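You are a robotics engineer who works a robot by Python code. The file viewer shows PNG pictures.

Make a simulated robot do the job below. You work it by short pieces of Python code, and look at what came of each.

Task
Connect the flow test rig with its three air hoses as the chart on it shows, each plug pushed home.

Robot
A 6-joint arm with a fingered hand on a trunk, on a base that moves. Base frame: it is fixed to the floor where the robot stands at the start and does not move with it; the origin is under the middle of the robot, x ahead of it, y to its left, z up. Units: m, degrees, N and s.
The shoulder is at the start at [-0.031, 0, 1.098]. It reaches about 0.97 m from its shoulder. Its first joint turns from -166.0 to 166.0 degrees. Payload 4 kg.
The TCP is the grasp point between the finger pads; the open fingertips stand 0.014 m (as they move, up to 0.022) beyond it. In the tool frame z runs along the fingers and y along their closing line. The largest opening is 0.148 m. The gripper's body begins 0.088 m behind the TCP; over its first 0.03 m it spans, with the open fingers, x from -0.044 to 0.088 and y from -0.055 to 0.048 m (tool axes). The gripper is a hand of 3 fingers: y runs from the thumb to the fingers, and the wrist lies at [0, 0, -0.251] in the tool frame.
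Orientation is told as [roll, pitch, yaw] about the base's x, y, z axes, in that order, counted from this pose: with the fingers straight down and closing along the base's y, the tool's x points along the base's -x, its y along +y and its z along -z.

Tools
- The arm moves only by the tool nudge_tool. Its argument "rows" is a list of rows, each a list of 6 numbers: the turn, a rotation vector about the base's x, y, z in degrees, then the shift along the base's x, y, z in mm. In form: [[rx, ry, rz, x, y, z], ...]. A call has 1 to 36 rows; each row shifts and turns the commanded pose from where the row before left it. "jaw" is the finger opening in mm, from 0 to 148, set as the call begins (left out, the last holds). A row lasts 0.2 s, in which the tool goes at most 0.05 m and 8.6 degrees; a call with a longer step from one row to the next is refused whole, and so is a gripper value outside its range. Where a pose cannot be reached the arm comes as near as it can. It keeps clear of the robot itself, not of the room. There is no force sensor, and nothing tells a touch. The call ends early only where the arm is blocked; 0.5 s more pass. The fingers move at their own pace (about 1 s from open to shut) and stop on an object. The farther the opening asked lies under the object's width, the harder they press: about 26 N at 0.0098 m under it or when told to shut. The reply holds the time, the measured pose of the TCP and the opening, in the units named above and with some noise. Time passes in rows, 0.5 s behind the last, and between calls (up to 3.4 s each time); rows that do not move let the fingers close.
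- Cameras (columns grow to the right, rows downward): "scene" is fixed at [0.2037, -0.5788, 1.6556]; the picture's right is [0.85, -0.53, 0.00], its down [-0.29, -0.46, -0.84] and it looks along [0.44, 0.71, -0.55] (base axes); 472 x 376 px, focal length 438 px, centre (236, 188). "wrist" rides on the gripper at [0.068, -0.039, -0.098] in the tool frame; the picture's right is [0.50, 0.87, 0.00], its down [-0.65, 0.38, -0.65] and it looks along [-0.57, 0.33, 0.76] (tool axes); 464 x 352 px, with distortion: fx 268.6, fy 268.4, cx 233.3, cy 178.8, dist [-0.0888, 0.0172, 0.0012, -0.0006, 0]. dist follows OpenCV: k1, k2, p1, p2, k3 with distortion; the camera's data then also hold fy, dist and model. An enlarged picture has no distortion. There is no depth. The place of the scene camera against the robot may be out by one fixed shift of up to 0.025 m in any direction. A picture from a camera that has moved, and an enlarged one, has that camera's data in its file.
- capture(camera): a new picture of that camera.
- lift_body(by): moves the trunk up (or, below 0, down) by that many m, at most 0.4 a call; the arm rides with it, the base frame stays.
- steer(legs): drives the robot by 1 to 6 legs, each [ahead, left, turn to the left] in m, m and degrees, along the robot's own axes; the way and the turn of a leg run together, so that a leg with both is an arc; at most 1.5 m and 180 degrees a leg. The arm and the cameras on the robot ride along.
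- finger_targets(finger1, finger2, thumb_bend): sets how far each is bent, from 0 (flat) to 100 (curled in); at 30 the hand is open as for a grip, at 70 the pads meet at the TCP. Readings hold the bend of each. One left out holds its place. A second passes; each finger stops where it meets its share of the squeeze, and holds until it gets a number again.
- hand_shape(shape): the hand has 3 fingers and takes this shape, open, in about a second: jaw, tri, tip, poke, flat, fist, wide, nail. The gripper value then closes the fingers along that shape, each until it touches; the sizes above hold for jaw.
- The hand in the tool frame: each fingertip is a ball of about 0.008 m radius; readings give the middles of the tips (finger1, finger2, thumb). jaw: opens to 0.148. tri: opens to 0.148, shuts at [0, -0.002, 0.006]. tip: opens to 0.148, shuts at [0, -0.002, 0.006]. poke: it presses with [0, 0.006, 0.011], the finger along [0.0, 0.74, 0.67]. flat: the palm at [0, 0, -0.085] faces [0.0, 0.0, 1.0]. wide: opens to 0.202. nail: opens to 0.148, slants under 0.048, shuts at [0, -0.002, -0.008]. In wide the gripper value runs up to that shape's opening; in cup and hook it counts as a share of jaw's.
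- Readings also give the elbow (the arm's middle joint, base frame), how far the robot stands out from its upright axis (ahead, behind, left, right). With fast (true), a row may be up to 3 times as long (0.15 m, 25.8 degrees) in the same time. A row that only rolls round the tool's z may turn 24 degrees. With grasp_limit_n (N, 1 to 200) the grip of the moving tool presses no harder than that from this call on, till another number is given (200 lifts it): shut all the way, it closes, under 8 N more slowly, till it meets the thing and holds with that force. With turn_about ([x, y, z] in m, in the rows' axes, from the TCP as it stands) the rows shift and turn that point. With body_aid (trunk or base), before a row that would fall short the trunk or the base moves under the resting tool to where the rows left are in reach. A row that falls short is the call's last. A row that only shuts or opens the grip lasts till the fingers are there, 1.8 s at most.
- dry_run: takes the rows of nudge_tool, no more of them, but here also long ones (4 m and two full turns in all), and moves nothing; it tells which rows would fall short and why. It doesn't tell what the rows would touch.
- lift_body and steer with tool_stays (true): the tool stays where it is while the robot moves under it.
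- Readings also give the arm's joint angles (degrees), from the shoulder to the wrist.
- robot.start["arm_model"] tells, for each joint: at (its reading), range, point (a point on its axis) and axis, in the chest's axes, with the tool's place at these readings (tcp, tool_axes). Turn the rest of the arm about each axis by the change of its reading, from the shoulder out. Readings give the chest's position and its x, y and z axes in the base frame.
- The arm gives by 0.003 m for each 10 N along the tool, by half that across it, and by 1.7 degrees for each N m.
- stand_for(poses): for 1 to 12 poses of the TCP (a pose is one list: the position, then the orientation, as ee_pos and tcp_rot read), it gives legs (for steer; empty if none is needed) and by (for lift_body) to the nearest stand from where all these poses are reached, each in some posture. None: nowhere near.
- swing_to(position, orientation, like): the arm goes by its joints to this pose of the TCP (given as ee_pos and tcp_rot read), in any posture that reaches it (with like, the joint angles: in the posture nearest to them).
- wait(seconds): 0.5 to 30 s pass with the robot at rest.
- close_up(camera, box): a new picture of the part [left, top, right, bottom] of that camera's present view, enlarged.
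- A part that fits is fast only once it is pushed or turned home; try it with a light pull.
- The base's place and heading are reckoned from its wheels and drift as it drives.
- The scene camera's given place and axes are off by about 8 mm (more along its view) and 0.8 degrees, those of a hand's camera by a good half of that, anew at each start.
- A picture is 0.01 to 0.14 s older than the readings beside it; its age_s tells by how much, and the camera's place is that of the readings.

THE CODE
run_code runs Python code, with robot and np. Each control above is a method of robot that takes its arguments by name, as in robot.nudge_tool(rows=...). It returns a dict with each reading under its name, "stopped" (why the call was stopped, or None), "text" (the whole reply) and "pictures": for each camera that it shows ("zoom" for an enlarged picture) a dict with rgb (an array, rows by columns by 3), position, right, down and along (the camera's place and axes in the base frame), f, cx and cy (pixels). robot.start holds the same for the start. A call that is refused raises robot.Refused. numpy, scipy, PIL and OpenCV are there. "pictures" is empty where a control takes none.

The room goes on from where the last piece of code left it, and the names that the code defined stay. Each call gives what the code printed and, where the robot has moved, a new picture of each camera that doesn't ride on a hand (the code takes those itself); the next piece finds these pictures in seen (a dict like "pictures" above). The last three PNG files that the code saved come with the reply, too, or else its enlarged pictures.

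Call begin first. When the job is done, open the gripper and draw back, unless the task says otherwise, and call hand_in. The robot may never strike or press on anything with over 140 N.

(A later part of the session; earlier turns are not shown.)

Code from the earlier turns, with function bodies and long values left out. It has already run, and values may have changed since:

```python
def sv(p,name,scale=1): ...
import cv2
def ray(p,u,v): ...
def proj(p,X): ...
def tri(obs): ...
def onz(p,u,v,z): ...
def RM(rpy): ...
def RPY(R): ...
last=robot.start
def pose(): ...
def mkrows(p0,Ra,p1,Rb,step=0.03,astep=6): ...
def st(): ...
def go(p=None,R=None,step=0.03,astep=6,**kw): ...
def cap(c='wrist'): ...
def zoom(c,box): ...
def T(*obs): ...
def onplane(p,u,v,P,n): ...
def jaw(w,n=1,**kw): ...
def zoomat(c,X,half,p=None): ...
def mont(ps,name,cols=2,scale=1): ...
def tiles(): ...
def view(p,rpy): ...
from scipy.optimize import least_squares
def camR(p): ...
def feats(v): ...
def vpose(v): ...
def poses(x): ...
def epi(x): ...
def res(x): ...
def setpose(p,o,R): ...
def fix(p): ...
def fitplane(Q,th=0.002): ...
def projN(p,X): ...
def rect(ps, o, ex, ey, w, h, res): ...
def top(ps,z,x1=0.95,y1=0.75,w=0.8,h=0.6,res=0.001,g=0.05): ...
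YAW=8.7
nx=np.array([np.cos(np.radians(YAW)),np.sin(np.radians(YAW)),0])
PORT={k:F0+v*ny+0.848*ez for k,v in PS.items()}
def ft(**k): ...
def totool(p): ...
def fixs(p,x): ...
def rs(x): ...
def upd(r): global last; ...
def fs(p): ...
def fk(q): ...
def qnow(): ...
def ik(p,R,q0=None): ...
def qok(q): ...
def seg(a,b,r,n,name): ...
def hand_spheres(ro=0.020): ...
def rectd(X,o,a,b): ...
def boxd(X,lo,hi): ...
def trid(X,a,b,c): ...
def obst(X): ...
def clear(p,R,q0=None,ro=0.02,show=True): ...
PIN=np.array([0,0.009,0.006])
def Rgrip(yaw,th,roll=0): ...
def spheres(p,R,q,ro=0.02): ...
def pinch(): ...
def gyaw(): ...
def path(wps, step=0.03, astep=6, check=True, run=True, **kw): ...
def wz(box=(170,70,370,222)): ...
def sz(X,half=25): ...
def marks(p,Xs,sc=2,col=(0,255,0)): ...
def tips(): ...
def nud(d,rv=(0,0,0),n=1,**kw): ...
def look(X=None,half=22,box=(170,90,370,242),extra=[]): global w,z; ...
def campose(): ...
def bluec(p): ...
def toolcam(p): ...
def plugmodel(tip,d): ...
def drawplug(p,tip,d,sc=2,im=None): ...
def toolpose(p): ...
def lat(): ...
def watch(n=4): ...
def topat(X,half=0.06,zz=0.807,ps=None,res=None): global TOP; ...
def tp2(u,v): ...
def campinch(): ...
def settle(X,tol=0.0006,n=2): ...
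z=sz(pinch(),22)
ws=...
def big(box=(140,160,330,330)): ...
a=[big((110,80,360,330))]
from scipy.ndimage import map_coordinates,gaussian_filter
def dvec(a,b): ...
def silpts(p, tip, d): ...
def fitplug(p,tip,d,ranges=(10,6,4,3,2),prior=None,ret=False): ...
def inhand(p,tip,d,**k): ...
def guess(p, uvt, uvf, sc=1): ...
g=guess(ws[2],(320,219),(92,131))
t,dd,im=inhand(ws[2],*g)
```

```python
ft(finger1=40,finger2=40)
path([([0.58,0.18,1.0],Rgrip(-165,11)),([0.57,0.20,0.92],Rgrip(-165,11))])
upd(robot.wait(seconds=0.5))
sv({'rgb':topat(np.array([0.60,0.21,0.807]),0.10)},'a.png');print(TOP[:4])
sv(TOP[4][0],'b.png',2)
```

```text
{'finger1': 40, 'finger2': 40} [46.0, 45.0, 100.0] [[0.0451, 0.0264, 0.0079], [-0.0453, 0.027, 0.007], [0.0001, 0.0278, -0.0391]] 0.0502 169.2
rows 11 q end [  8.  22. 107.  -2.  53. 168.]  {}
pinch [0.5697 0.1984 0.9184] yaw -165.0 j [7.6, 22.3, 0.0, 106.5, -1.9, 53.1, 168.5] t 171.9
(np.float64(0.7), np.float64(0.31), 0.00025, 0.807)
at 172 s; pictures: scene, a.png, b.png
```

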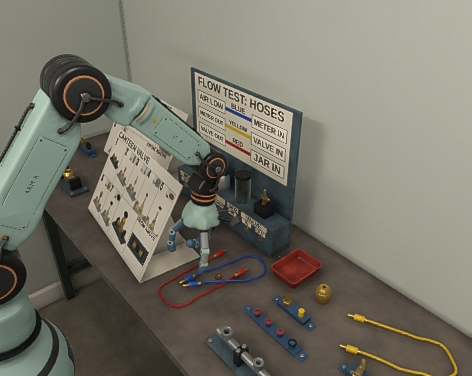

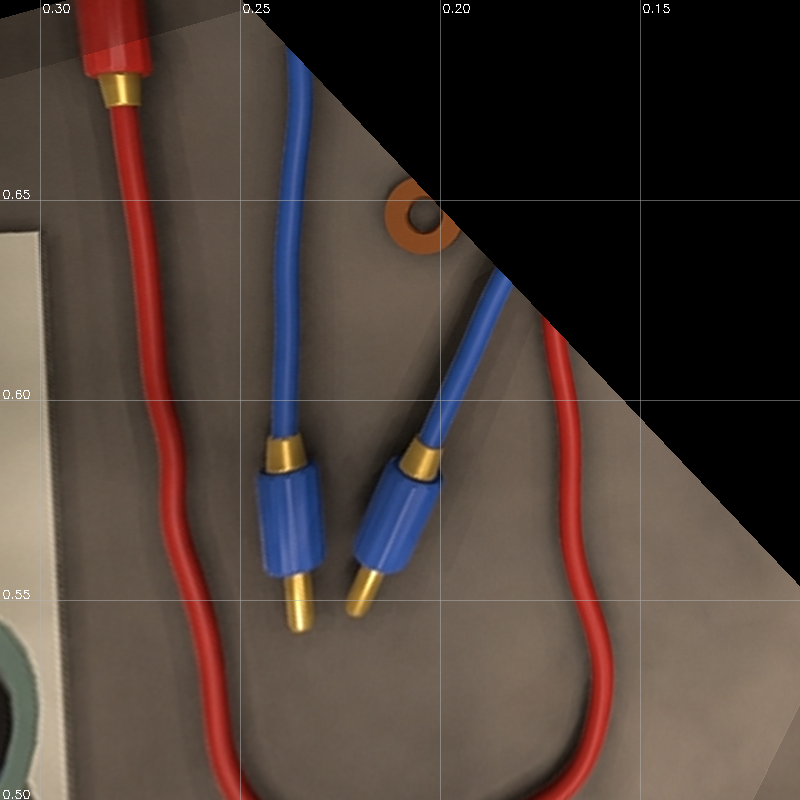

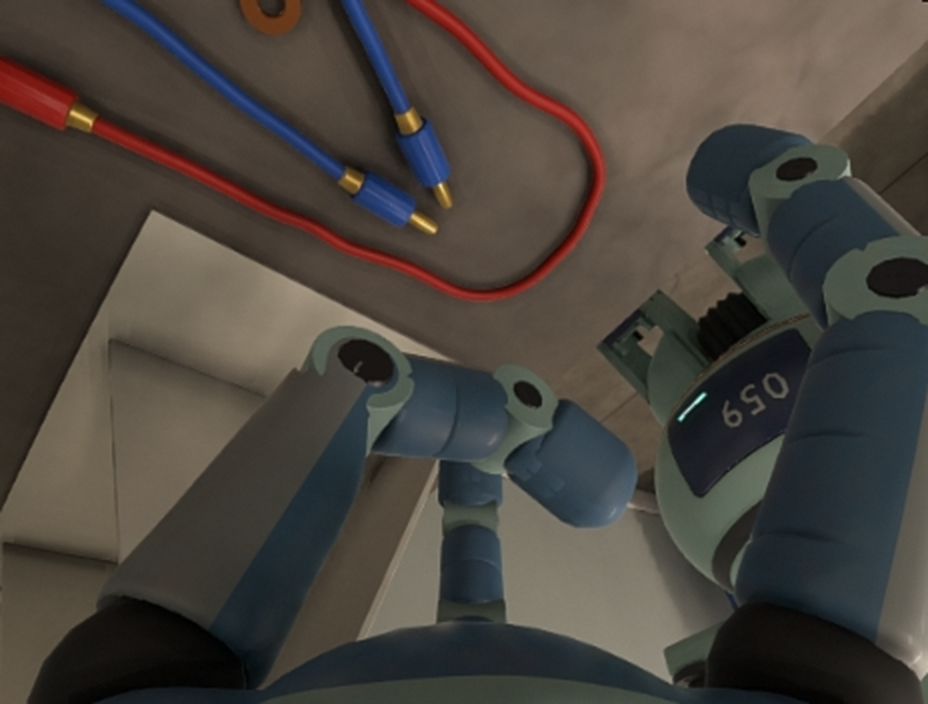

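```python
path([([0.60,0.16,0.98],Rgrip(-150,11)),([0.64,0.16,0.98],Rgrip(-70,11)),([0.66,0.2,0.95],Rgrip(7,11)),([0.70,0.275,0.87],Rgrip(7,11))])
upd(robot.wait(seconds=0.5))
sv({'rgb':topat(np.array([0.70,0.28,0.807]),0.05)},'a.png');print(TOP[:4])
p=TOP[4][1];t,dd,im,e=fitplug(p,[0.7235,0.283,0.807],[np.cos(0.122),np.sin(0.122),0]);print(t,dd,e);sv({'rgb':im},'b.png')
```

```text
rows 34 q end [  1.  30. 103.  -0.  27.   2.]  {'card': (-11, 'cam'), 'rib': (24, 'cam')}
NOT RUN
(np.float64(0.75), np.float64(0.33), 0.000125, 0.807)
[0.7216 0.2831 0.8105] [0.991  0.0512 0.124 ] 0.21698201977777676
at 173 s; pictures: scene, a.png, b.png
```

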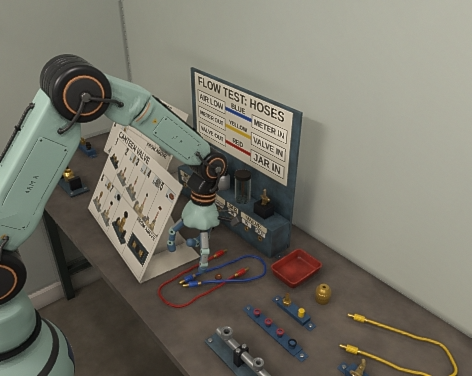

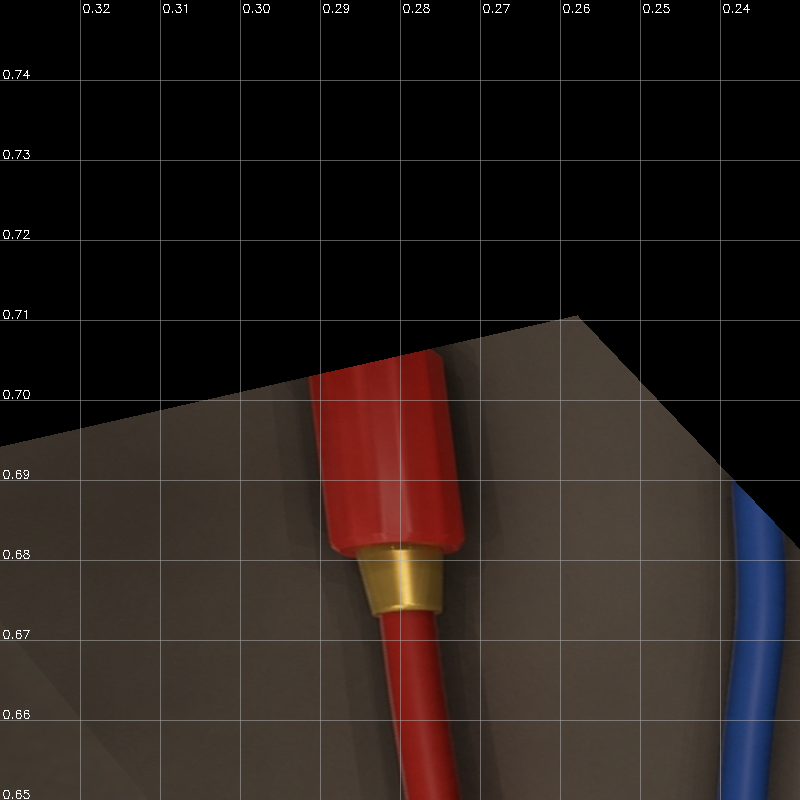

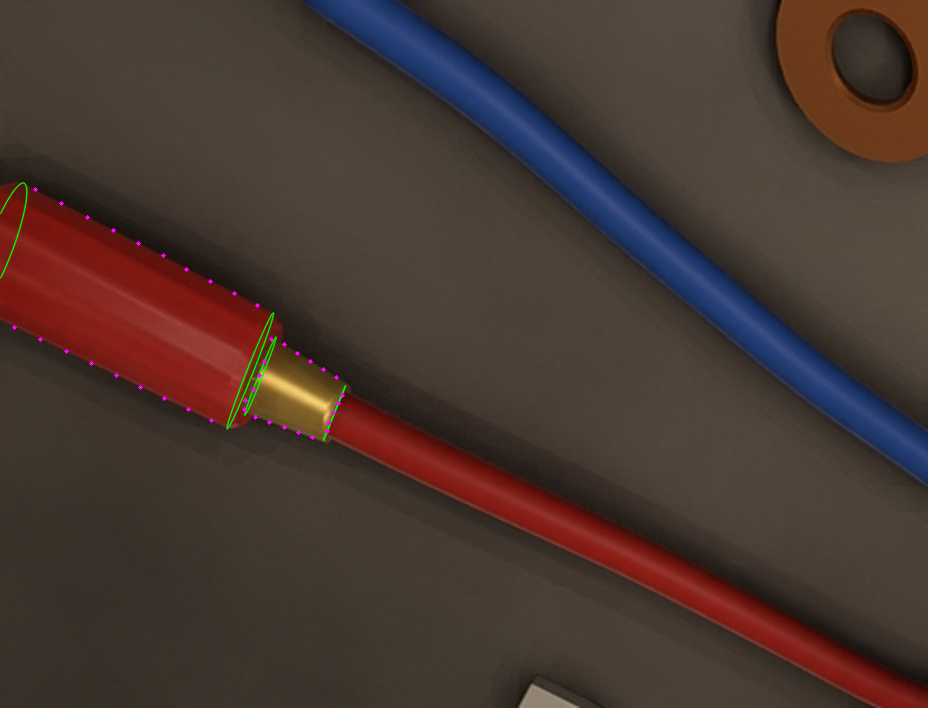

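```python
RL=np.array([0.6895,0.2807,0.8085])
q0=np.array([0,35,100,0,25,0.])
for th in [0,4,8,11]:
    R=Rgrip(7,th);print(th,end=' ');clear(RL-R@PIN,R,q0)
for k in ['MI','MO','AL','JI']:
  for th in [8,11]:
    R=Rgrip(YAW,th)
    for back in (0.019,0.040):
        print(k,th,back,end=' ');clear(PORT[k]-back*nx-R@PIN,R,q0)
```

```text
0 q [ 1. 40. 94.  0. 37.  2.] ok {'card': (22, 'fore'), 'rib': (16, 'cam'), 'table': (1, 'tip')}
4 q [ 1. 38. 98. -0. 31.  2.] ok {'card': (15, 'fore'), 'rib': (12, 'cam'), 'table': (1, 'tip')}
8 q [  1.  37. 102.  -1.  24.   3.] ok {'card': (-3, 'wrist'), 'rib': (9, 'cam'), 'table': (1, 'tip')}
11 q [  1.  36. 105.  -1.  19.   3.] ok {'card': (-16, 'wrist'), 'rib': (9, 'cam'), 'table': (1, 'tip')}
MI 8 0.019 q [-27.  57.  52.  -9.  56.  32.] ok {'card': (36, 'fore'), 'rib': (54, 'cam'), 'card2': (22, 'finger'), 'rigbox': (-5, 'thumb'), 'shelf': (13, 'thumb'), 'table': (41, 'tip')}
MI 8 0.04 q [-28.  53.  60. -10.  52.  34.] ok {'card': (29, 'fore'), 'rib': (35, 'cam'), 'card2': (25, 'finger'), 'rigbox': (16, 'thumb'), 'shelf': (34, 'thumb'), 'table': (41, 'tip')}
MI 11 0.019 q [-28.  55.  57. -12.  51.  35.] ok {'card': (29, 'fore'), 'rib': (48, 'cam'), 'card2': (22, 'finger'), 'rigbox': (-3, 'thumb'), 'shelf': (15, 'thumb'), 'table': (41, 'tip')}
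MI 11 0.04 q [-29.  51.  64. -13.  47.  37.] ok {'card': (16, 'wrist'), 'rib': (30, 'cam'), 'card2': (26, 'finger'), 'rigbox': (18, 'thumb'), 'shelf': (36, 'thumb'), 'table': (41, 'tip')}
MO 8 0.019 q [-22.  51.  63.  -8.  50.  28.] ok {'card': (44, 'fore'), 'rib': (54, 'cam'), 'rigbox': (-5, 'thumb'), 'shelf': (13, 'thumb'), 'table': (41, 'tip')}
MO 8 0.04 q [-23.  48.  70.  -9.  47.  30.] ok {'card': (35, 'fore'), 'rib': (36, 'cam'), 'rigbox': (16, 'thumb'), 'shelf': (34, 'thumb'), 'table': (41, 'tip')}
MO 11 0.019 q [-23.  50.  67. -11.  45.  31.] ok {'card': (36, 'fore'), 'rib': (49, 'cam'), 'rigbox': (-3, 'thumb'), 'shelf': (15, 'thumb'), 'table': (41, 'tip')}
MO 11 0.04 q [-24.  47.  74. -12.  42.  33.] ok {'card': (22, 'wrist'), 'rib': (31, 'cam'), 'rigbox': (18, 'thumb'), 'shelf': (36, 'thumb'), 'table': (41, 'tip')}
AL 8 0.019 q [-17.  47.  71.  -7.  46.  22.] ok {'card': (51, 'fore'), 'rigbox': (-5, 'thumb'), 'shelf': (13, 'thumb'), 'table': (41, 'tip')}
AL 8 0.04 q [-17.  44.  78.  -8.  42.  23.] ok {'card': (42, 'fore'), 'rigbox': (16, 'thumb'), 'shelf': (34, 'thumb'), 'table': (41, 'tip')}
AL 11 0.019 q [-17.  46.  75.  -9.  41.  24.] ok {'card': (43, 'fore'), 'rigbox': (-3, 'thumb'), 'shelf': (15, 'thumb'), 'table': (41, 'tip')}
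AL 11 0.04 q [-18.  43.  81. -10.  38.  26.] ok {'card': (31, 'wrist'), 'rigbox': (18, 'thumb'), 'shelf': (36, 'thumb'), 'table': (41, 'tip')}
JI 8 0.019 q [-5. 43. 79. -2. 41.  8.] ok {'rigbox': (-5, 'thumb'), 'shelf': (13, 'thumb'), 'table': (41, 'tip')}
JI 8 0.04 q [-5. 40. 85. -3. 38.  8.] ok {'card': (51, 'fore'), 'rib': (57, 'cam'), 'rigbox': (16, 'thumb'), 'shelf': (34, 'thumb'), 'table': (41, 'tip')}
JI 11 0.019 q [-5. 42. 83. -3. 36.  9.] ok {'card': (53, 'fore'), 'rigbox': (-3, 'thumb'), 'shelf': (15, 'thumb'), 'table': (41, 'tip')}
JI 11 0.04 q [-5. 39. 88. -4. 33.  9.] ok {'card': (44, 'fore'), 'rib': (51, 'cam'), 'rigbox': (18, 'thumb'), 'shelf': (36, 'thumb'), 'table': (41, 'tip')}
at 173 s; pictures: none, as the robot has not moved
```

```python
ft(finger1=63,finger2=63)
X=np.array([0.5895,0.2028,0.811])
path([([0.60,0.14,0.97],Rgrip(-150,5)),([0.62,0.12,0.97],Rgrip(-60,0)),([0.62,0.12,0.97],Rgrip(30,0)),([0.62,0.12,0.97],Rgrip(120,5)),([0.60,0.18,0.92],Rgrip(157,12)),(X+[0,0,0.03],Rgrip(157,12))])
upd(robot.wait(seconds=0.5))
look(half=30,box=(130,60,380,250),extra=[(X,0.002)])
```

```text
{'finger1': 63, 'finger2': 63} [62.0, 63.0, 100.0] [[0.0195, 0.0112, 0.0057], [-0.0184, 0.0107, 0.0052], [-0.0001, 0.0262, -0.0421]] 0.0389 174.2
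rows 60 q end [  12.   33.  103.    8.   46. -165.]  {'table': (34, 'tip')}
pinch [0.5907 0.2026 0.844 ] yaw -203.2 j [11.5, 33.1, 0.0, 103.1, 8.3, 46.5, -164.9] t 187.1
at 188 s; pictures: scene, a.png, b.png
```

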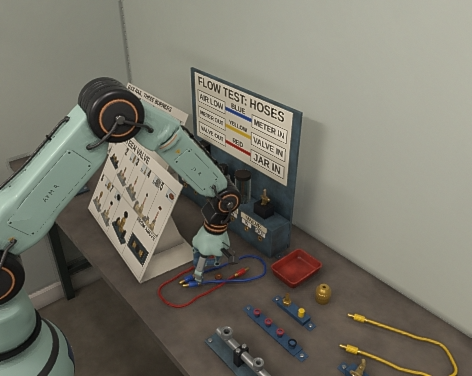

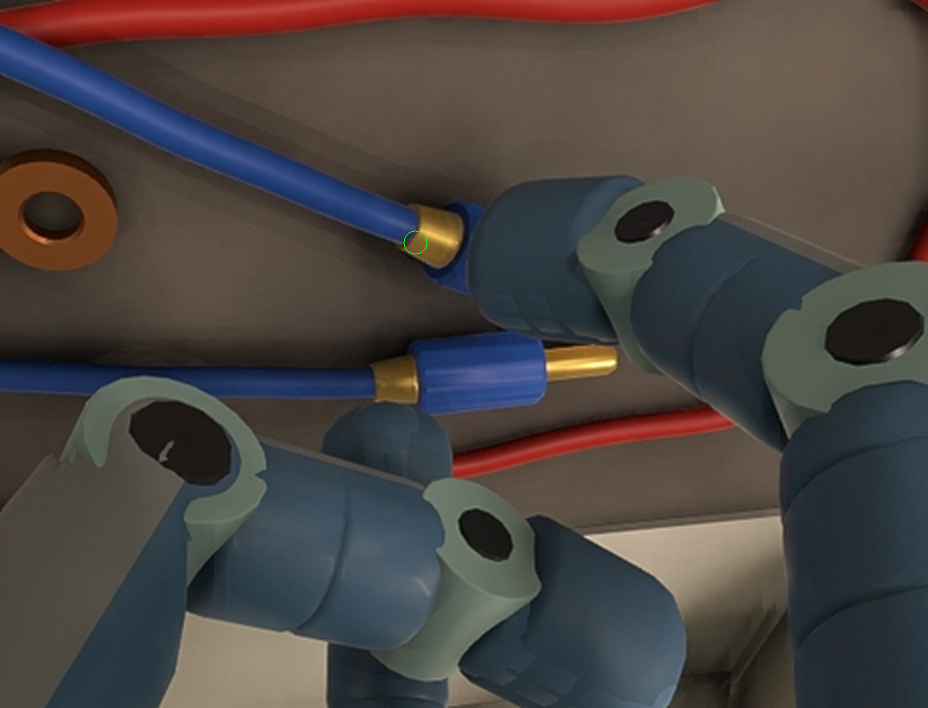

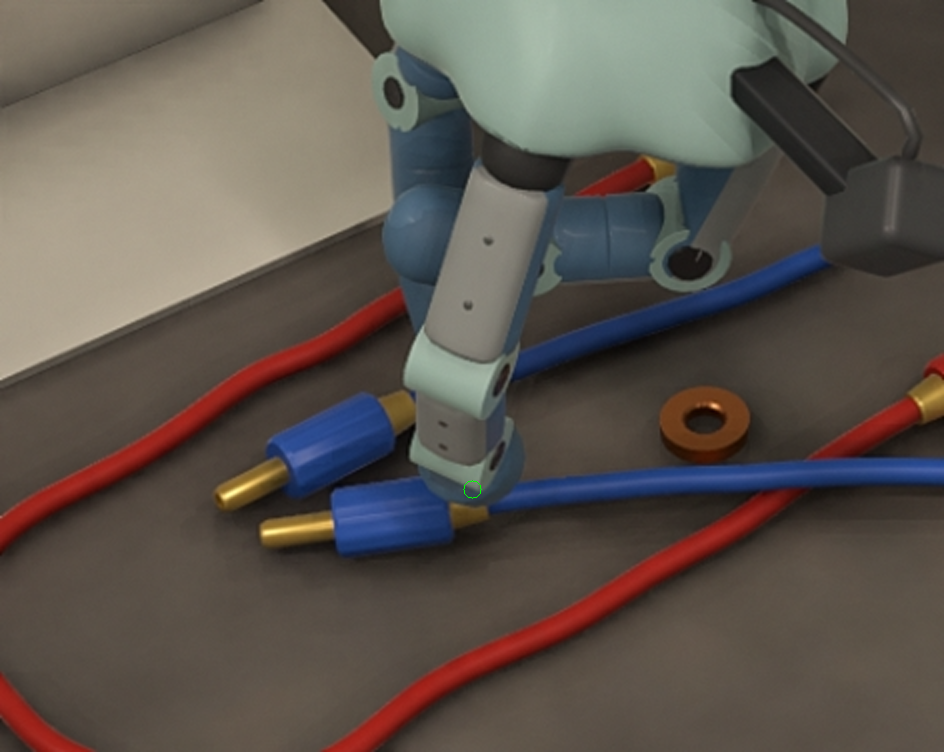

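```python
def dirv(y): return np.array([np.cos(np.radians(y)),np.sin(np.radians(y)),0])
path([(X,Rgrip(157,12))],step=0.01)
ft(finger1=67,finger2=67)
nud(dirv(247)*8,n=3)
ft(finger1=63,finger2=63)
upd(robot.wait(seconds=0.5))
w=wz((170,100,350,237));q=w
t,dd,im,e=fitplug(w,campinch()*[1,1,0]+[0,0,0.807]+dirv(157)*0.048,dirv(158),ranges=(14,8,5,3,2));print(t,dd,e,campinch());sv({'rgb':im},'a.png')
sv(sz(pinch(),28),'b.png',2)
```

```text
rows 4 q end [  12.   37.  103.    9.   43. -166.]  {'table': (4, 'tip')}
pinch [0.5913 0.205  0.8098] yaw -203.2 j [11.3, 36.8, 0.0, 102.9, 8.9, 42.9, -165.5] t 188.7
{'finger1': 67, 'finger2': 67} [67.0, 67.0, 100.0] [[0.0113, 0.007, 0.0059], [-0.0121, 0.0076, 0.0056], [-0.0002, 0.0299, -0.0387]] 0.0368 189.9
{'finger1': 63, 'finger2': 63} [63.0, 64.0, 100.0] [[0.0178, 0.0107, 0.0059], [-0.017, 0.0102, 0.0053], [0.0008, 0.0282, -0.039]] 0.0358 192.3
[0.5453 0.216  0.8041] [-0.91    0.4051 -0.0882] 0.22193891428360984 [0.5889 0.1961 0.808 ]
at 193 s; pictures: scene, a.png, b.png
```

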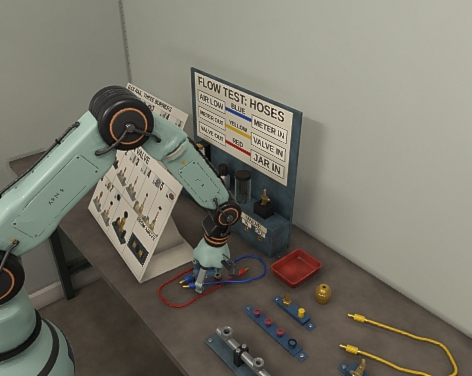

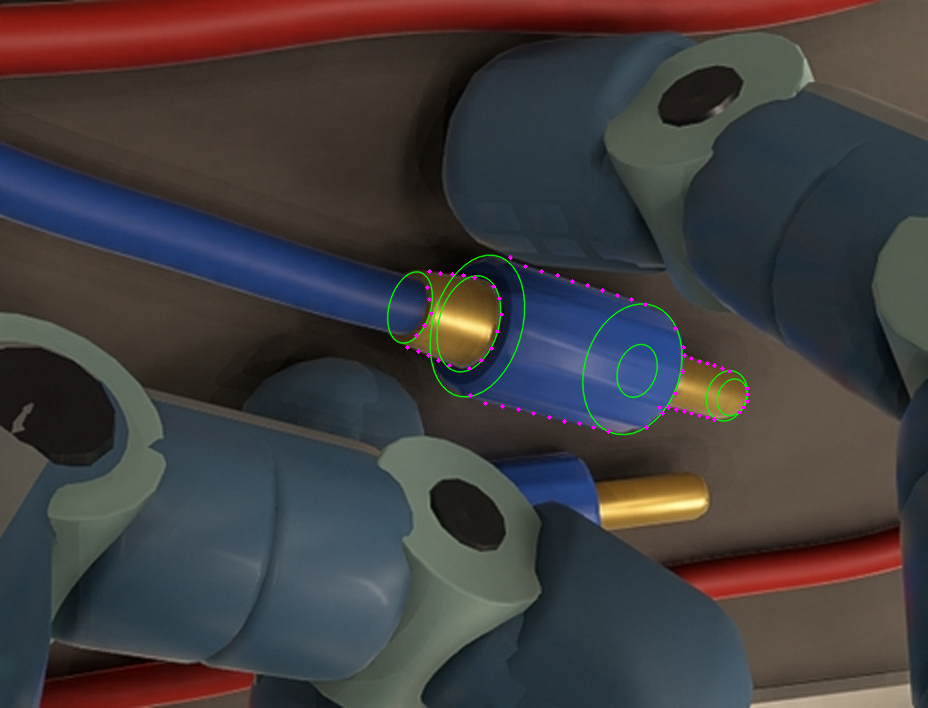

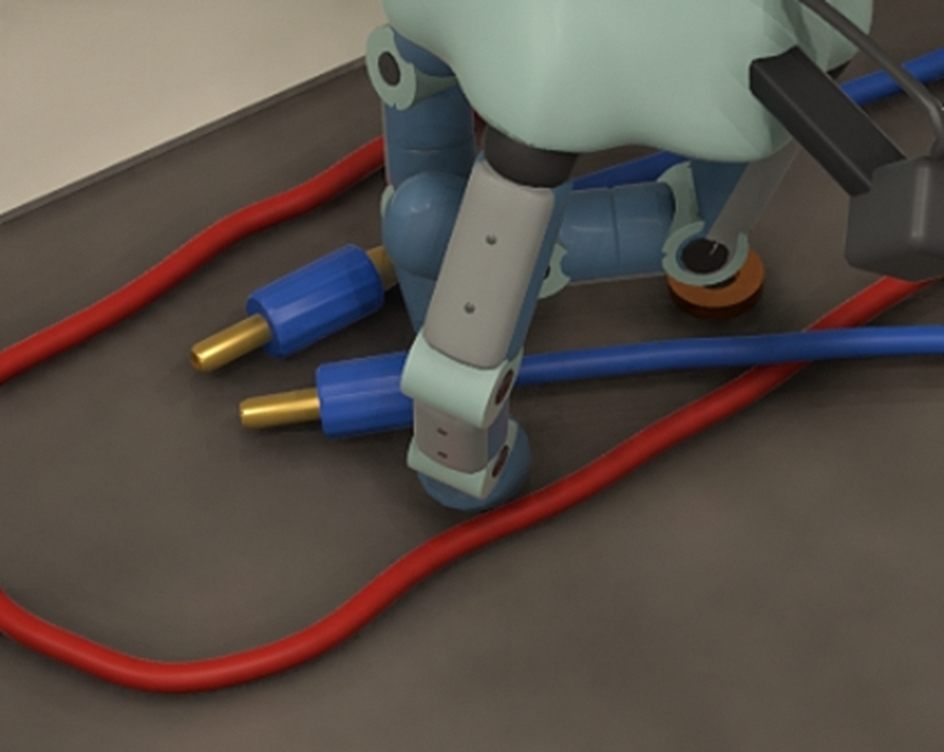

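```python
G=t-0.0335*dd;c=campinch();nud([(G[0]-c[0])*1000,(G[1]-c[1])*1000,1],n=3)
g=None
def ih(box=(190,100,340,214),g0=None,**k):
    global g,w,IM
    w=wz(box)
    if g0 is not None:g=g0
    t_,d_,IM=inhand(w,*g,**k);g=(t_,d_);return IM
g=(PIN+0.033*dvec(0,np.radians(12))+[0,0,0.002],dvec(0,np.radians(12)))
ih(ranges=(14,8,5,3,2));print(campinch(),pinch(),lat())
for k in range(5):
    nud([0,0,-1.5]);ih();print(campinch(),pinch(),lat())
sv({'rgb':IM},'a.png');sv(sz(pinch(),20),'b.png',2)
```

```text
tip [-0.4701 41.522  17.8153] yaw -0.5 th 16.7 pinch from tip 34.5 axis-pin [-0.2 -0.6  1.9] e 0.25
[0.5747 0.2025 0.81  ] [0.5762 0.2041 0.8113] f1 r20.8 l-0.4 z5.9 | f2 r19.6 l-0.7 z5.9 | th r-28.2 l0.8 z-39.0
tip [ 0.2055 40.7539 16.5692] yaw -0.6 th 16.8 pinch from tip 33.4 axis-pin [ 0.5 -0.3  0.9] e 0.22
[0.5746 0.2034 0.809 ] [0.5744 0.2031 0.81  ] f1 r20.8 l-0.4 z5.9 | f2 r19.6 l-0.7 z5.9 | th r-28.2 l0.8 z-39.0
tip [-0.1347 40.3083 16.6211] yaw -1.1 th 16.5 pinch from tip 33.0 axis-pin [ 0.4 -0.4  1.2] e 0.23
[0.5746 0.2031 0.8092] [0.5743 0.2028 0.8101] f1 r20.8 l-0.4 z5.9 | f2 r19.6 l-0.7 z5.9 | th r-28.2 l0.8 z-39.0
tip [ 0.2099 40.4244 15.7669] yaw -1.1 th 16.7 pinch from tip 32.9 axis-pin [ 0.8 -0.1  0.3] e 0.23
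[0.5745 0.2033 0.8085] [0.5746 0.2036 0.8086] f1 r21.2 l-0.3 z5.1 | f2 r21.3 l0.5 z5.1 | th r-28.2 l0.8 z-39.0
tip [-0.1282 40.5965 16.1699] yaw -1.1 th 16.6 pinch from tip 33.2 axis-pin [ 0.5 -0.2  0.7] e 0.24
[0.5747 0.2032 0.8089] [0.5747 0.2034 0.809 ] f1 r20.9 l0.0 z4.9 | f2 r20.9 l0.2 z6.0 | th r-28.2 l0.8 z-39.0
tip [ 1.2374 40.6218 17.1105] yaw -0.9 th 16.6 pinch from tip 33.5 axis-pin [ 1.7 -0.4  1.6] e 0.29
[0.5766 0.2036 0.8098] [0.5754 0.2041 0.8092] f1 r21.4 l-0.2 z5.2 | f2 r19.9 l0.9 z7.4 | th r-28.2 l0.8 z-39.0
at 197 s; pictures: scene, a.png, b.png
```

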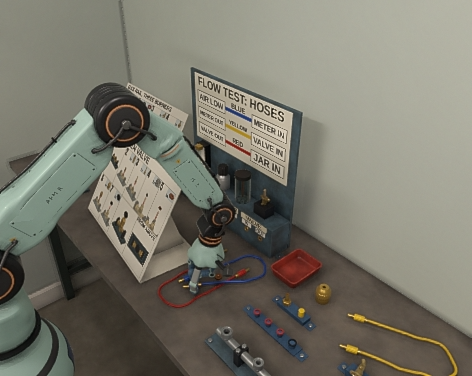

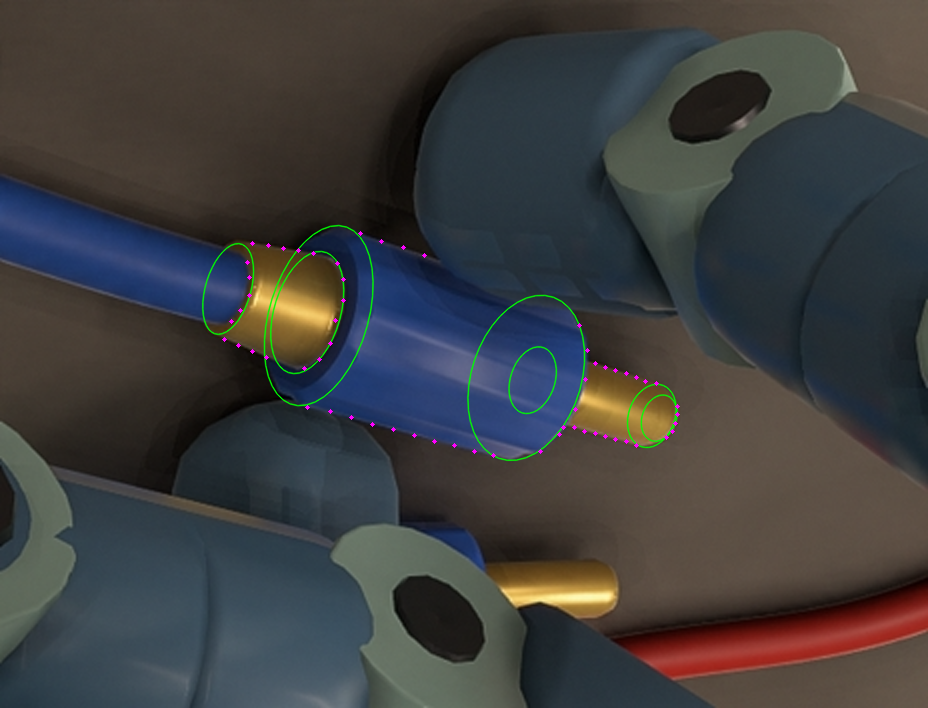

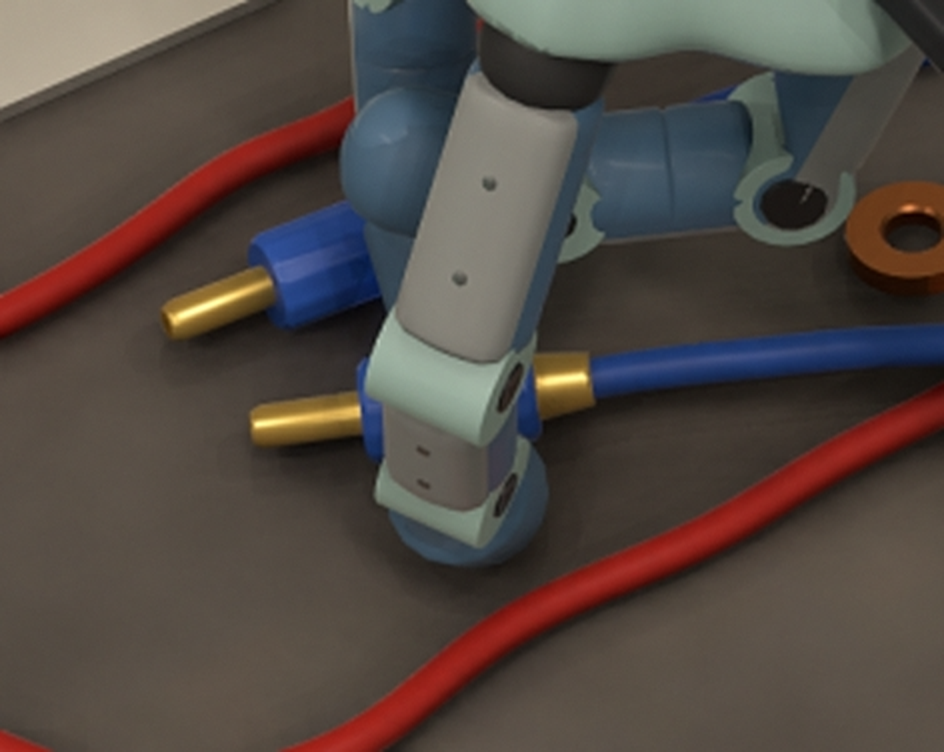

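```python
nud([0,0,5]);ih();print(campinch(),lat())
for b in [65,67,69]:
    ft(finger1=b,finger2=b);ih();print(campinch(),lat())
ims=[IM]
for k in range(2):
    nud([0,0,-3],n=2);ih();print(campinch(),lat())
watch(2);ih();ims.append(IM)
mont(ims,'a.png',1,0.75)
```

```text
tip [-0.1426 40.6029 17.4011] yaw -0.9 th 16.6 pinch from tip 33.5 axis-pin [ 0.4 -0.5  1.8] e 0.21
[0.5741 0.2019 0.8102] f1 r21.8 l1.2 z6.2 | f2 r20.8 l-0.7 z6.4 | th r-28.2 l0.8 z-39.0
{'finger1': 65, 'finger2': 65} [63.0, 68.0, 100.0] [[0.019, 0.0101, 0.0046], [-0.0108, 0.0056, 0.0048], [0.0008, 0.0282, -0.039]] 0.0354 199.1
tip [-2.2341 43.1757 22.0226] yaw 1.7 th 12.5 pinch from tip 36.8 axis-pin [-3.3 -1.7  8.1] e 0.34
[0.575  0.2026 0.8076] f1 r21.5 l0.8 z4.6 | f2 r12.2 l-0.6 z4.8 | th r-28.2 l0.8 z-39.0
{'finger1': 67, 'finger2': 67} [66.0, 67.0, 100.0] [[0.0128, 0.0087, 0.0048], [-0.0121, 0.0093, 0.0047], [0.0008, 0.0282, -0.039]] 0.034 200.7
tip [ 1.7856 33.8819 13.1222] yaw -6.4 th 21.3 pinch from tip 25.4 axis-pin [ 4.4  1.3 -2.1] e 0.36
[0.5753 0.2031 0.8081] f1 r15.4 l-1.1 z4.8 | f2 r15.1 l2.0 z4.7 | th r-28.2 l0.8 z-39.0
{'finger1': 69, 'finger2': 69} [67.0, 65.0, 100.0] [[0.0113, 0.0068, 0.0061], [-0.012, 0.0077, 0.0091], [0.0001, 0.0275, -0.0393]] 0.0369 203.3
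tip [-1.1419 36.0813 17.3077] yaw -7.5 th 19.4 pinch from tip 29.2 axis-pin [ 2.5 -0.2  1.6] e 0.21
[0.5732 0.2027 0.8143] f1 r13.2 l-0.2 z6.1 | f2 r14.2 l0.7 z9.1 | th r-27.5 l0.1 z-39.3
tip [-3.517  36.5308 19.4173] yaw -7.6 th 17.4 pinch from tip 30.5 axis-pin [ 0.3 -1.3  4.3] e 0.23
[0.5736 0.2028 0.8128] f1 r12.1 l0.4 z6.5 | f2 r13.5 l-2.8 z8.3 | th r-28.3 l-0.2 z-41.2
tip [-7.8733 40.4495 25.3546] yaw -5.4 th 12.5 pinch from tip 35.5 axis-pin [-4.6 -3.  11.7] e 0.31
[0.5724 0.2031 0.8136] f1 r11.6 l0.0 z6.3 | f2 r13.5 l-2.8 z8.3 | th r-28.6 l-0.1 z-39.8
   206.6 f1 r11.6 l0.0 z6.3 | f2 r13.5 l-2.8 z8.3 | th r-28.3 l-0.4 z-38.3 [68.0, 65.0, 100.0]
   207.1 f1 r11.6 l0.0 z6.3 | f2 r13.5 l-2.8 z8.3 | th r-27.9 l0.1 z-40.3 [68.0, 66.0, 100.0]
tip [-4.9914 37.7694 20.8062] yaw -4.6 th 12.7 pinch from tip 31.6 axis-pin [-2.5 -2.   7.8] e 0.30
at 207 s; pictures: scene, a.png
```

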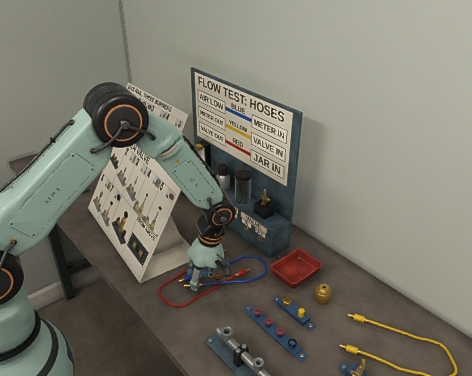

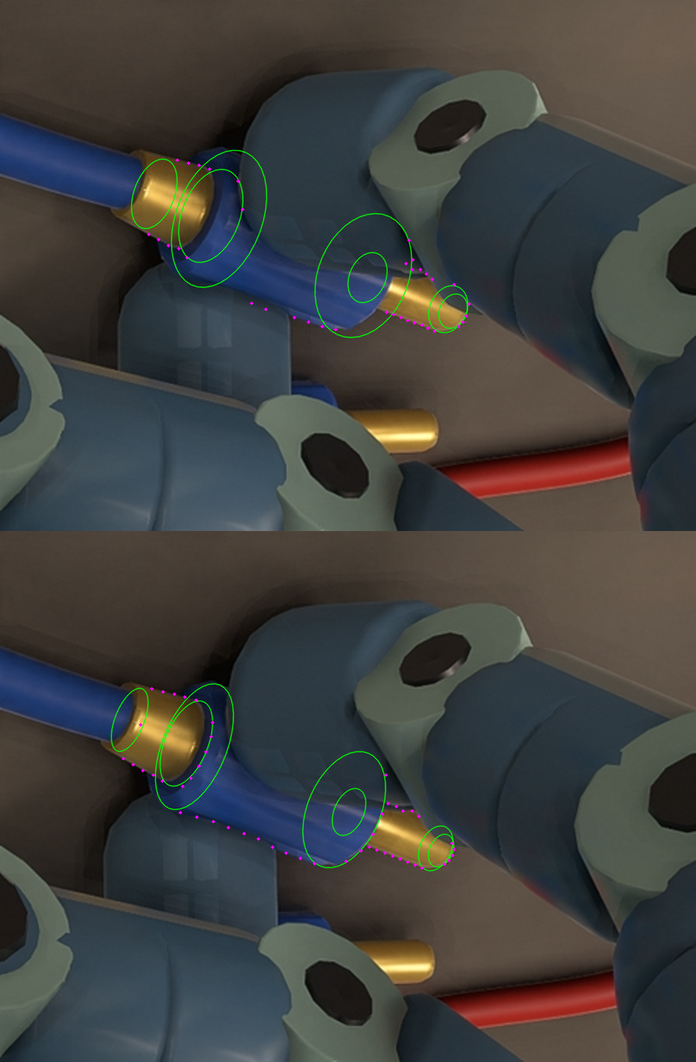

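```python
from scipy import ndimage as ndi
def brass(p):
    im=np.asarray(p['rgb']).astype(float);R_,G_,B_=im[...,0],im[...,1],im[...,2]
    m=((R_>1.9*B_)&(G_>0.58*R_)&(G_<0.95*R_)&(R_>55))|((R_>200)&(G_>170)&(R_>B_+15))
    return ndi.binary_opening(ndi.binary_closing(m,iterations=2),iterations=2)
def autoguess(p,g0):
    q=toolcam(p);lab,n=ndi.label(brass(p));cs=[(np.array(ndi.center_of_mass(lab==k))[::-1],k) for k in range(1,n+1) if (lab==k).sum()>150]
    uf=proj(q,g0[0]-g0[1]*0.044);un=proj(q,g0[0]-g0[1]*0.006)
    cf=min(cs,key=lambda c:np.linalg.norm(c[0]-uf));cn=min(cs,key=lambda c:np.linalg.norm(c[0]-un))
    ax=cn[0]-cf[0];ax/=np.linalg.norm(ax);v,u=np.nonzero(lab==cn[1]);s_=(np.c_[u,v]-cn[0])@ax;ut=cn[0]+ax*(s_.max()-4)
    x0=(last['fingertips'][0][0]+last['fingertips'][1][0])/2
    f=onplane(q,*cf[0],[x0,0,0],np.array([1.,0,0]));o,d=ray(q,*ut)
    b=(o-f)@d;disc=b*b-((o-f)@(o-f)-0.0438**2)
    tt=o+d*(-b+np.sqrt(max(disc,0)));return tt,(tt-f)/np.linalg.norm(tt-f)
def ih(box=(190,100,340,214),auto=True,g0=None,ranges=(7,5,3,2),cen=0.0015):
    global g,w,IM
    w=wz(box)
    if g0 is not None:g=g0
    if auto:g=autoguess(w,g)
    x0=(last['fingertips'][0][0]+last['fingertips'][1][0])/2
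    pr=(lambda t,d:np.array([((t-d*((t-PIN)@d))[0]-x0)/cen])) if cen else None
    t_,d_,IM=inhand(w,*g,ranges=ranges,prior=pr);g=(t_,d_);return IM
nud([0,0,15],n=3);nud([0,0,20],n=3);watch(1)
ih(g0=(PIN+0.033*dvec(0,0.2)+[0,0,0.004],dvec(0,0.2)));sv({'rgb':IM},'a.png')
z=sz(pinch(),20);p,R=toolpose(w);sv({'rgb':drawplug(z,p+R@g[0],R@g[1])},'b.png')
```

```text
209.9 f1 r10.2 l0.3 z6.0 | f2 r0.7 l-14.0 z4.9 | th r-27.9 l0.1 z-40.3 [69.0, 72.0, 100.0]
code49:10: RuntimeWarning: invalid value encountered in divide
  ax=cn[0]-cf[0];ax/=np.linalg.norm(ax);v,u=np.nonzero(lab==cn[1]);s_=(np.c_[u,v]-cn[0])@ax;ut=cn[0]+ax*(s_.max()-4)
code41:34: RuntimeWarning: invalid value encountered in divide
  dd=par(x)[1];ax=np.c_[projN(p,X+1e-4*dd)]-uv;ax/=np.linalg.norm(ax,axis=1)[:,None]
code41:36: RuntimeWarning: invalid value encountered in divide
  n2/=np.linalg.norm(n2,axis=1)[:,None]
Traceback (most recent call last):
  File "code49", line 24, in <module>
    ih(g0=(PIN+0.033*dvec(0,0.2)+[0,0,0.004],dvec(0,0.2)));sv({'rgb':IM},'a.png')
    ~~^^^^^^^^^^^^^^^^^^^^^^^^^^^^^^^^^^^^^^^^^^^^^^^^^^^^
  File "code49", line 22, in ih
    t_,d_,IM=inhand(w,*g,ranges=ranges,prior=pr);g=(t_,d_);return IM
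             ~~~~~~^^^^^^^^^^^^^^^^^^^^^^^^^^^^^
  File "code41", line 51, in inhand
    t,dd,im,e=fitplug(toolcam(p),tip,d,**k)
              ~~~~~~~^^^^^^^^^^^^^^^^^^^^^^
  File "code41", line 45, in fitplug
    s_=least_squares(f,x,x_scale=[1e-3]*3+[0.03]*2,loss='cauchy',f_scale=max(0.5,rg/4));x=s_.x
ValueError: Residuals are not finite in the initial point.
at 210 s; pictures: scene, 406_zoom.png
```

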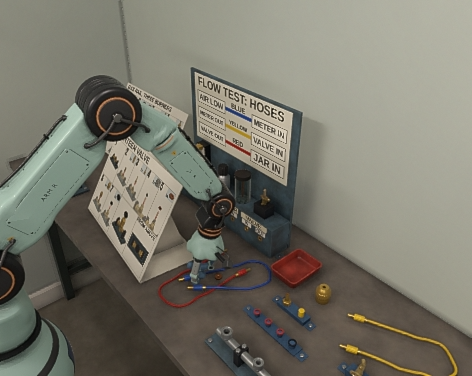

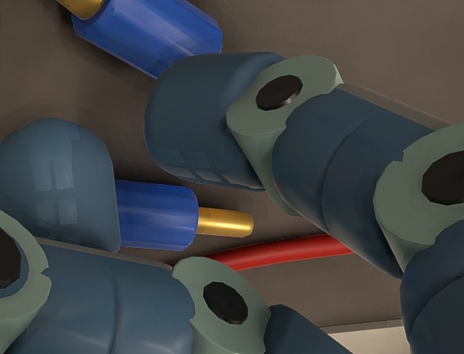

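```python
watch(8)
ft(finger1=63,finger2=63);watch(4)
sv({'rgb':topat(np.array([0.60,0.20,0.807]),0.07)},'a.png');sv(big((150,225,280,325)),'b.png',2)
```

```text
210.4 f1 r10.2 l0.3 z6.0 | f2 r0.7 l-14.0 z4.9 | th r-27.9 l0.1 z-40.3 [69.0, 72.0, 100.0]
   210.9 f1 r10.2 l0.3 z6.0 | f2 r0.7 l-14.0 z4.9 | th r-27.9 l0.1 z-40.3 [69.0, 72.0, 100.0]
   211.5 f1 r10.2 l0.3 z6.0 | f2 r0.7 l-14.0 z4.9 | th r-27.9 l0.1 z-40.3 [69.0, 72.0, 100.0]
   212.0 f1 r10.2 l0.3 z6.0 | f2 r0.7 l-14.0 z4.9 | th r-27.9 l0.1 z-40.3 [69.0, 72.0, 100.0]
   212.5 f1 r10.2 l0.3 z6.0 | f2 r0.7 l-14.0 z4.9 | th r-27.6 l0.0 z-38.7 [69.0, 72.0, 100.0]
   213.0 f1 r10.2 l0.3 z6.0 | f2 r0.7 l-14.0 z4.9 | th r-28.2 l-0.3 z-39.9 [69.0, 72.0, 100.0]
   213.5 f1 r10.2 l0.3 z6.0 | f2 r0.7 l-14.0 z4.9 | th r-28.4 l-0.4 z-39.7 [69.0, 72.0, 100.0]
   214.0 f1 r10.2 l0.3 z6.0 | f2 r0.7 l-14.0 z4.9 | th r-28.3 l-0.1 z-40.3 [69.0, 72.0, 100.0]
{'finger1': 63, 'finger2': 63} [63.0, 63.0, 100.0] [[0.0184, 0.0107, 0.0049], [-0.0179, 0.0095, 0.0061], [-0.0001, 0.0283, -0.0403]] 0.0383 215.3
   215.8 f1 r21.3 l-0.1 z4.9 | f2 r20.3 l-0.7 z6.1 | th r-27.8 l-0.3 z-38.2 [63.0, 63.0, 100.0]
   216.3 f1 r21.3 l-0.1 z4.9 | f2 r20.3 l-0.7 z6.1 | th r-27.8 l-0.3 z-38.2 [63.0, 63.0, 100.0]
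   216.8 f1 r21.3 l-0.1 z4.9 | f2 r20.3 l-0.7 z6.1 | th r-27.8 l-0.3 z-38.2 [63.0, 63.0, 100.0]
   217.3 f1 r21.3 l-0.1 z4.9 | f2 r20.3 l-0.7 z6.1 | th r-27.8 l-0.3 z-38.2 [63.0, 63.0, 100.0]
at 217 s; pictures: scene, a.png, b.png
```

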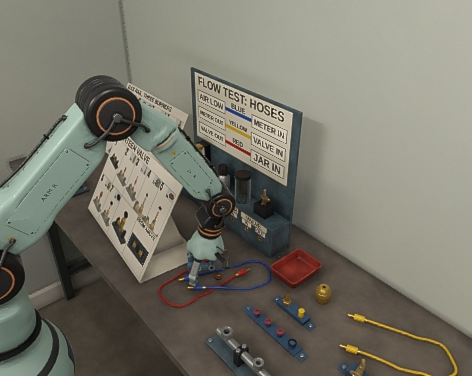

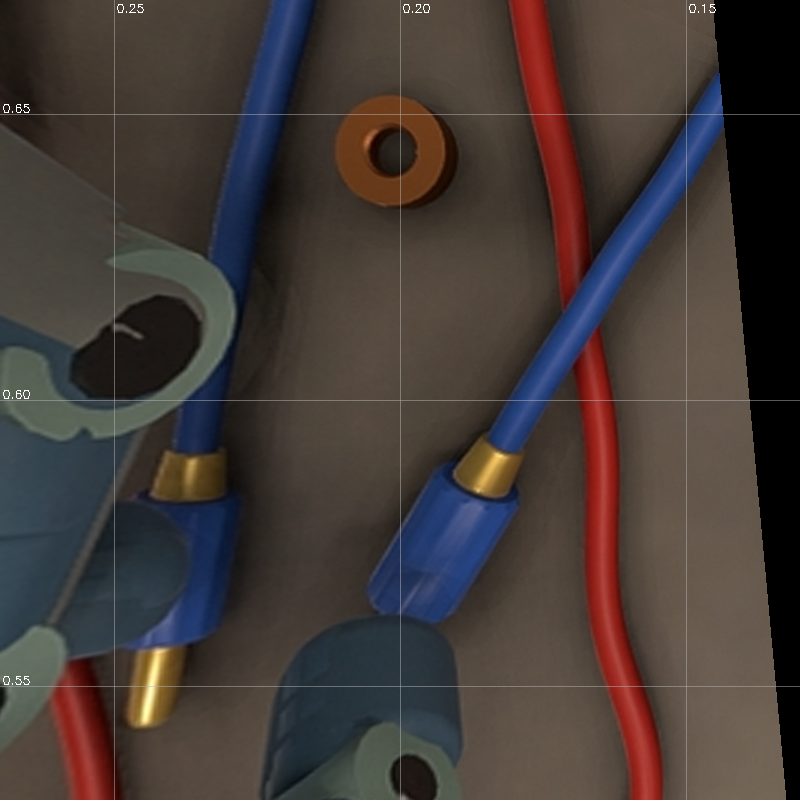

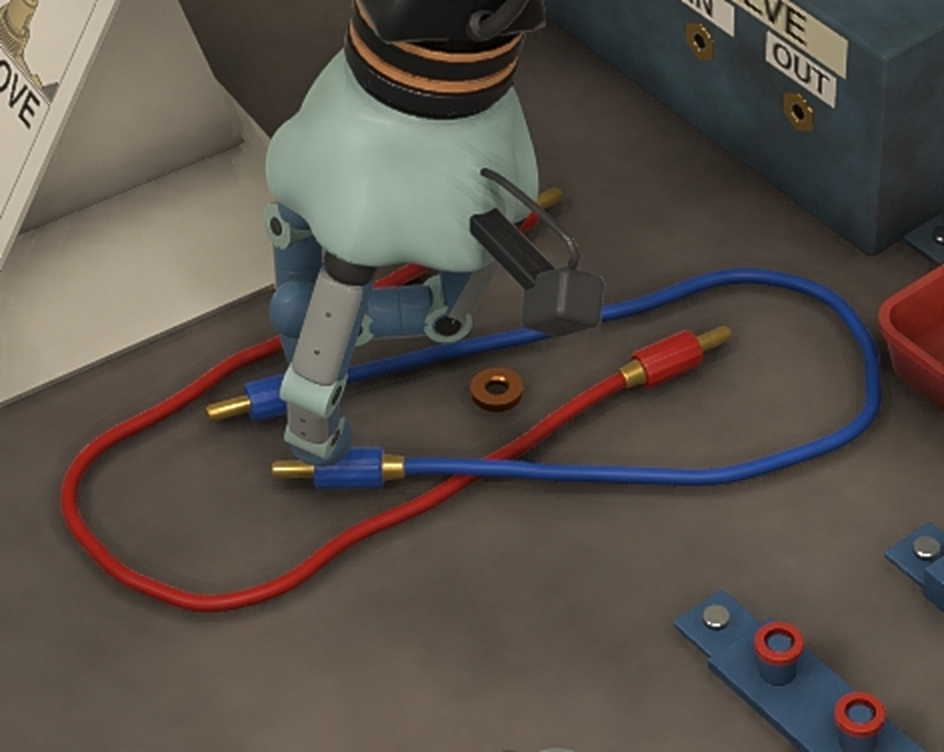

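```python
def locate(tip,yaw,box=None,tilt=0,ranges=(14,8,5,3,2)):
    # plug lying on the table, from the wrist picture
    global w
    c=np.array(tip)-0.024*dirv(yaw);f=fix(cap());u,v=proj(f,c);h=max(30,0.036*268/np.linalg.norm(c-f['position']));hw=h*464/352
    u=min(max(u,hw),464-hw);v=min(max(v,h),352-h);w=wz((u-hw,v-h,u+hw,v+h))
    t,d,im,e=fitplug(w,tip,dirv(yaw),ranges=ranges,prior=lambda t,d:np.array([((t-0.028*d)[2]-0.8073)/0.0007,d[2]/0.05]))
    y=np.degrees(np.arctan2(d[1],d[0]));print('tip',t,'yaw %.1f tilt %.1f e %.2f'%(y,np.degrees(np.arcsin(d[2])),e));return t,d,y,im
ft(finger1=64,finger2=64)
X=np.array([0.5786,0.1887,0.809])+0.0015*dirv(238-180)
path([(X+[0,0,0.025],Rgrip(148,12)),(X+[0,0,0.003],Rgrip(148,12))],step=0.01)
t,d,y,im=locate(np.array([0.5845,0.185,0.807])+0.0405*dirv(148),148);sv({'rgb':im},'a.png');print(campinch(),t-0.033*d)
sv(sz(pinch(),20),'b.png',2)
```

```text
{'finger1': 64, 'finger2': 64} [64.0, 64.0, 100.0] [[0.0158, 0.0079, 0.0056], [-0.0169, 0.0098, 0.0066], [-0.0003, 0.0278, -0.0382]] 0.036 218.2
rows 5 q end [  14.   35.  106.   12.   41. -162.]  {'table': (5, 'tip')}
pinch [0.5795 0.1888 0.8126] yaw -212.0 j [14.3, 35.3, 0.0, 106.1, 11.8, 41.2, -162.2] t 219.6
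tip [0.5517 0.2066 0.8061] yaw 148.5 tilt -2.3 e 0.25
[0.5788 0.1882 0.8121] [0.5799 0.1894 0.8074]
at 220 s; pictures: scene, a.png, b.png
```

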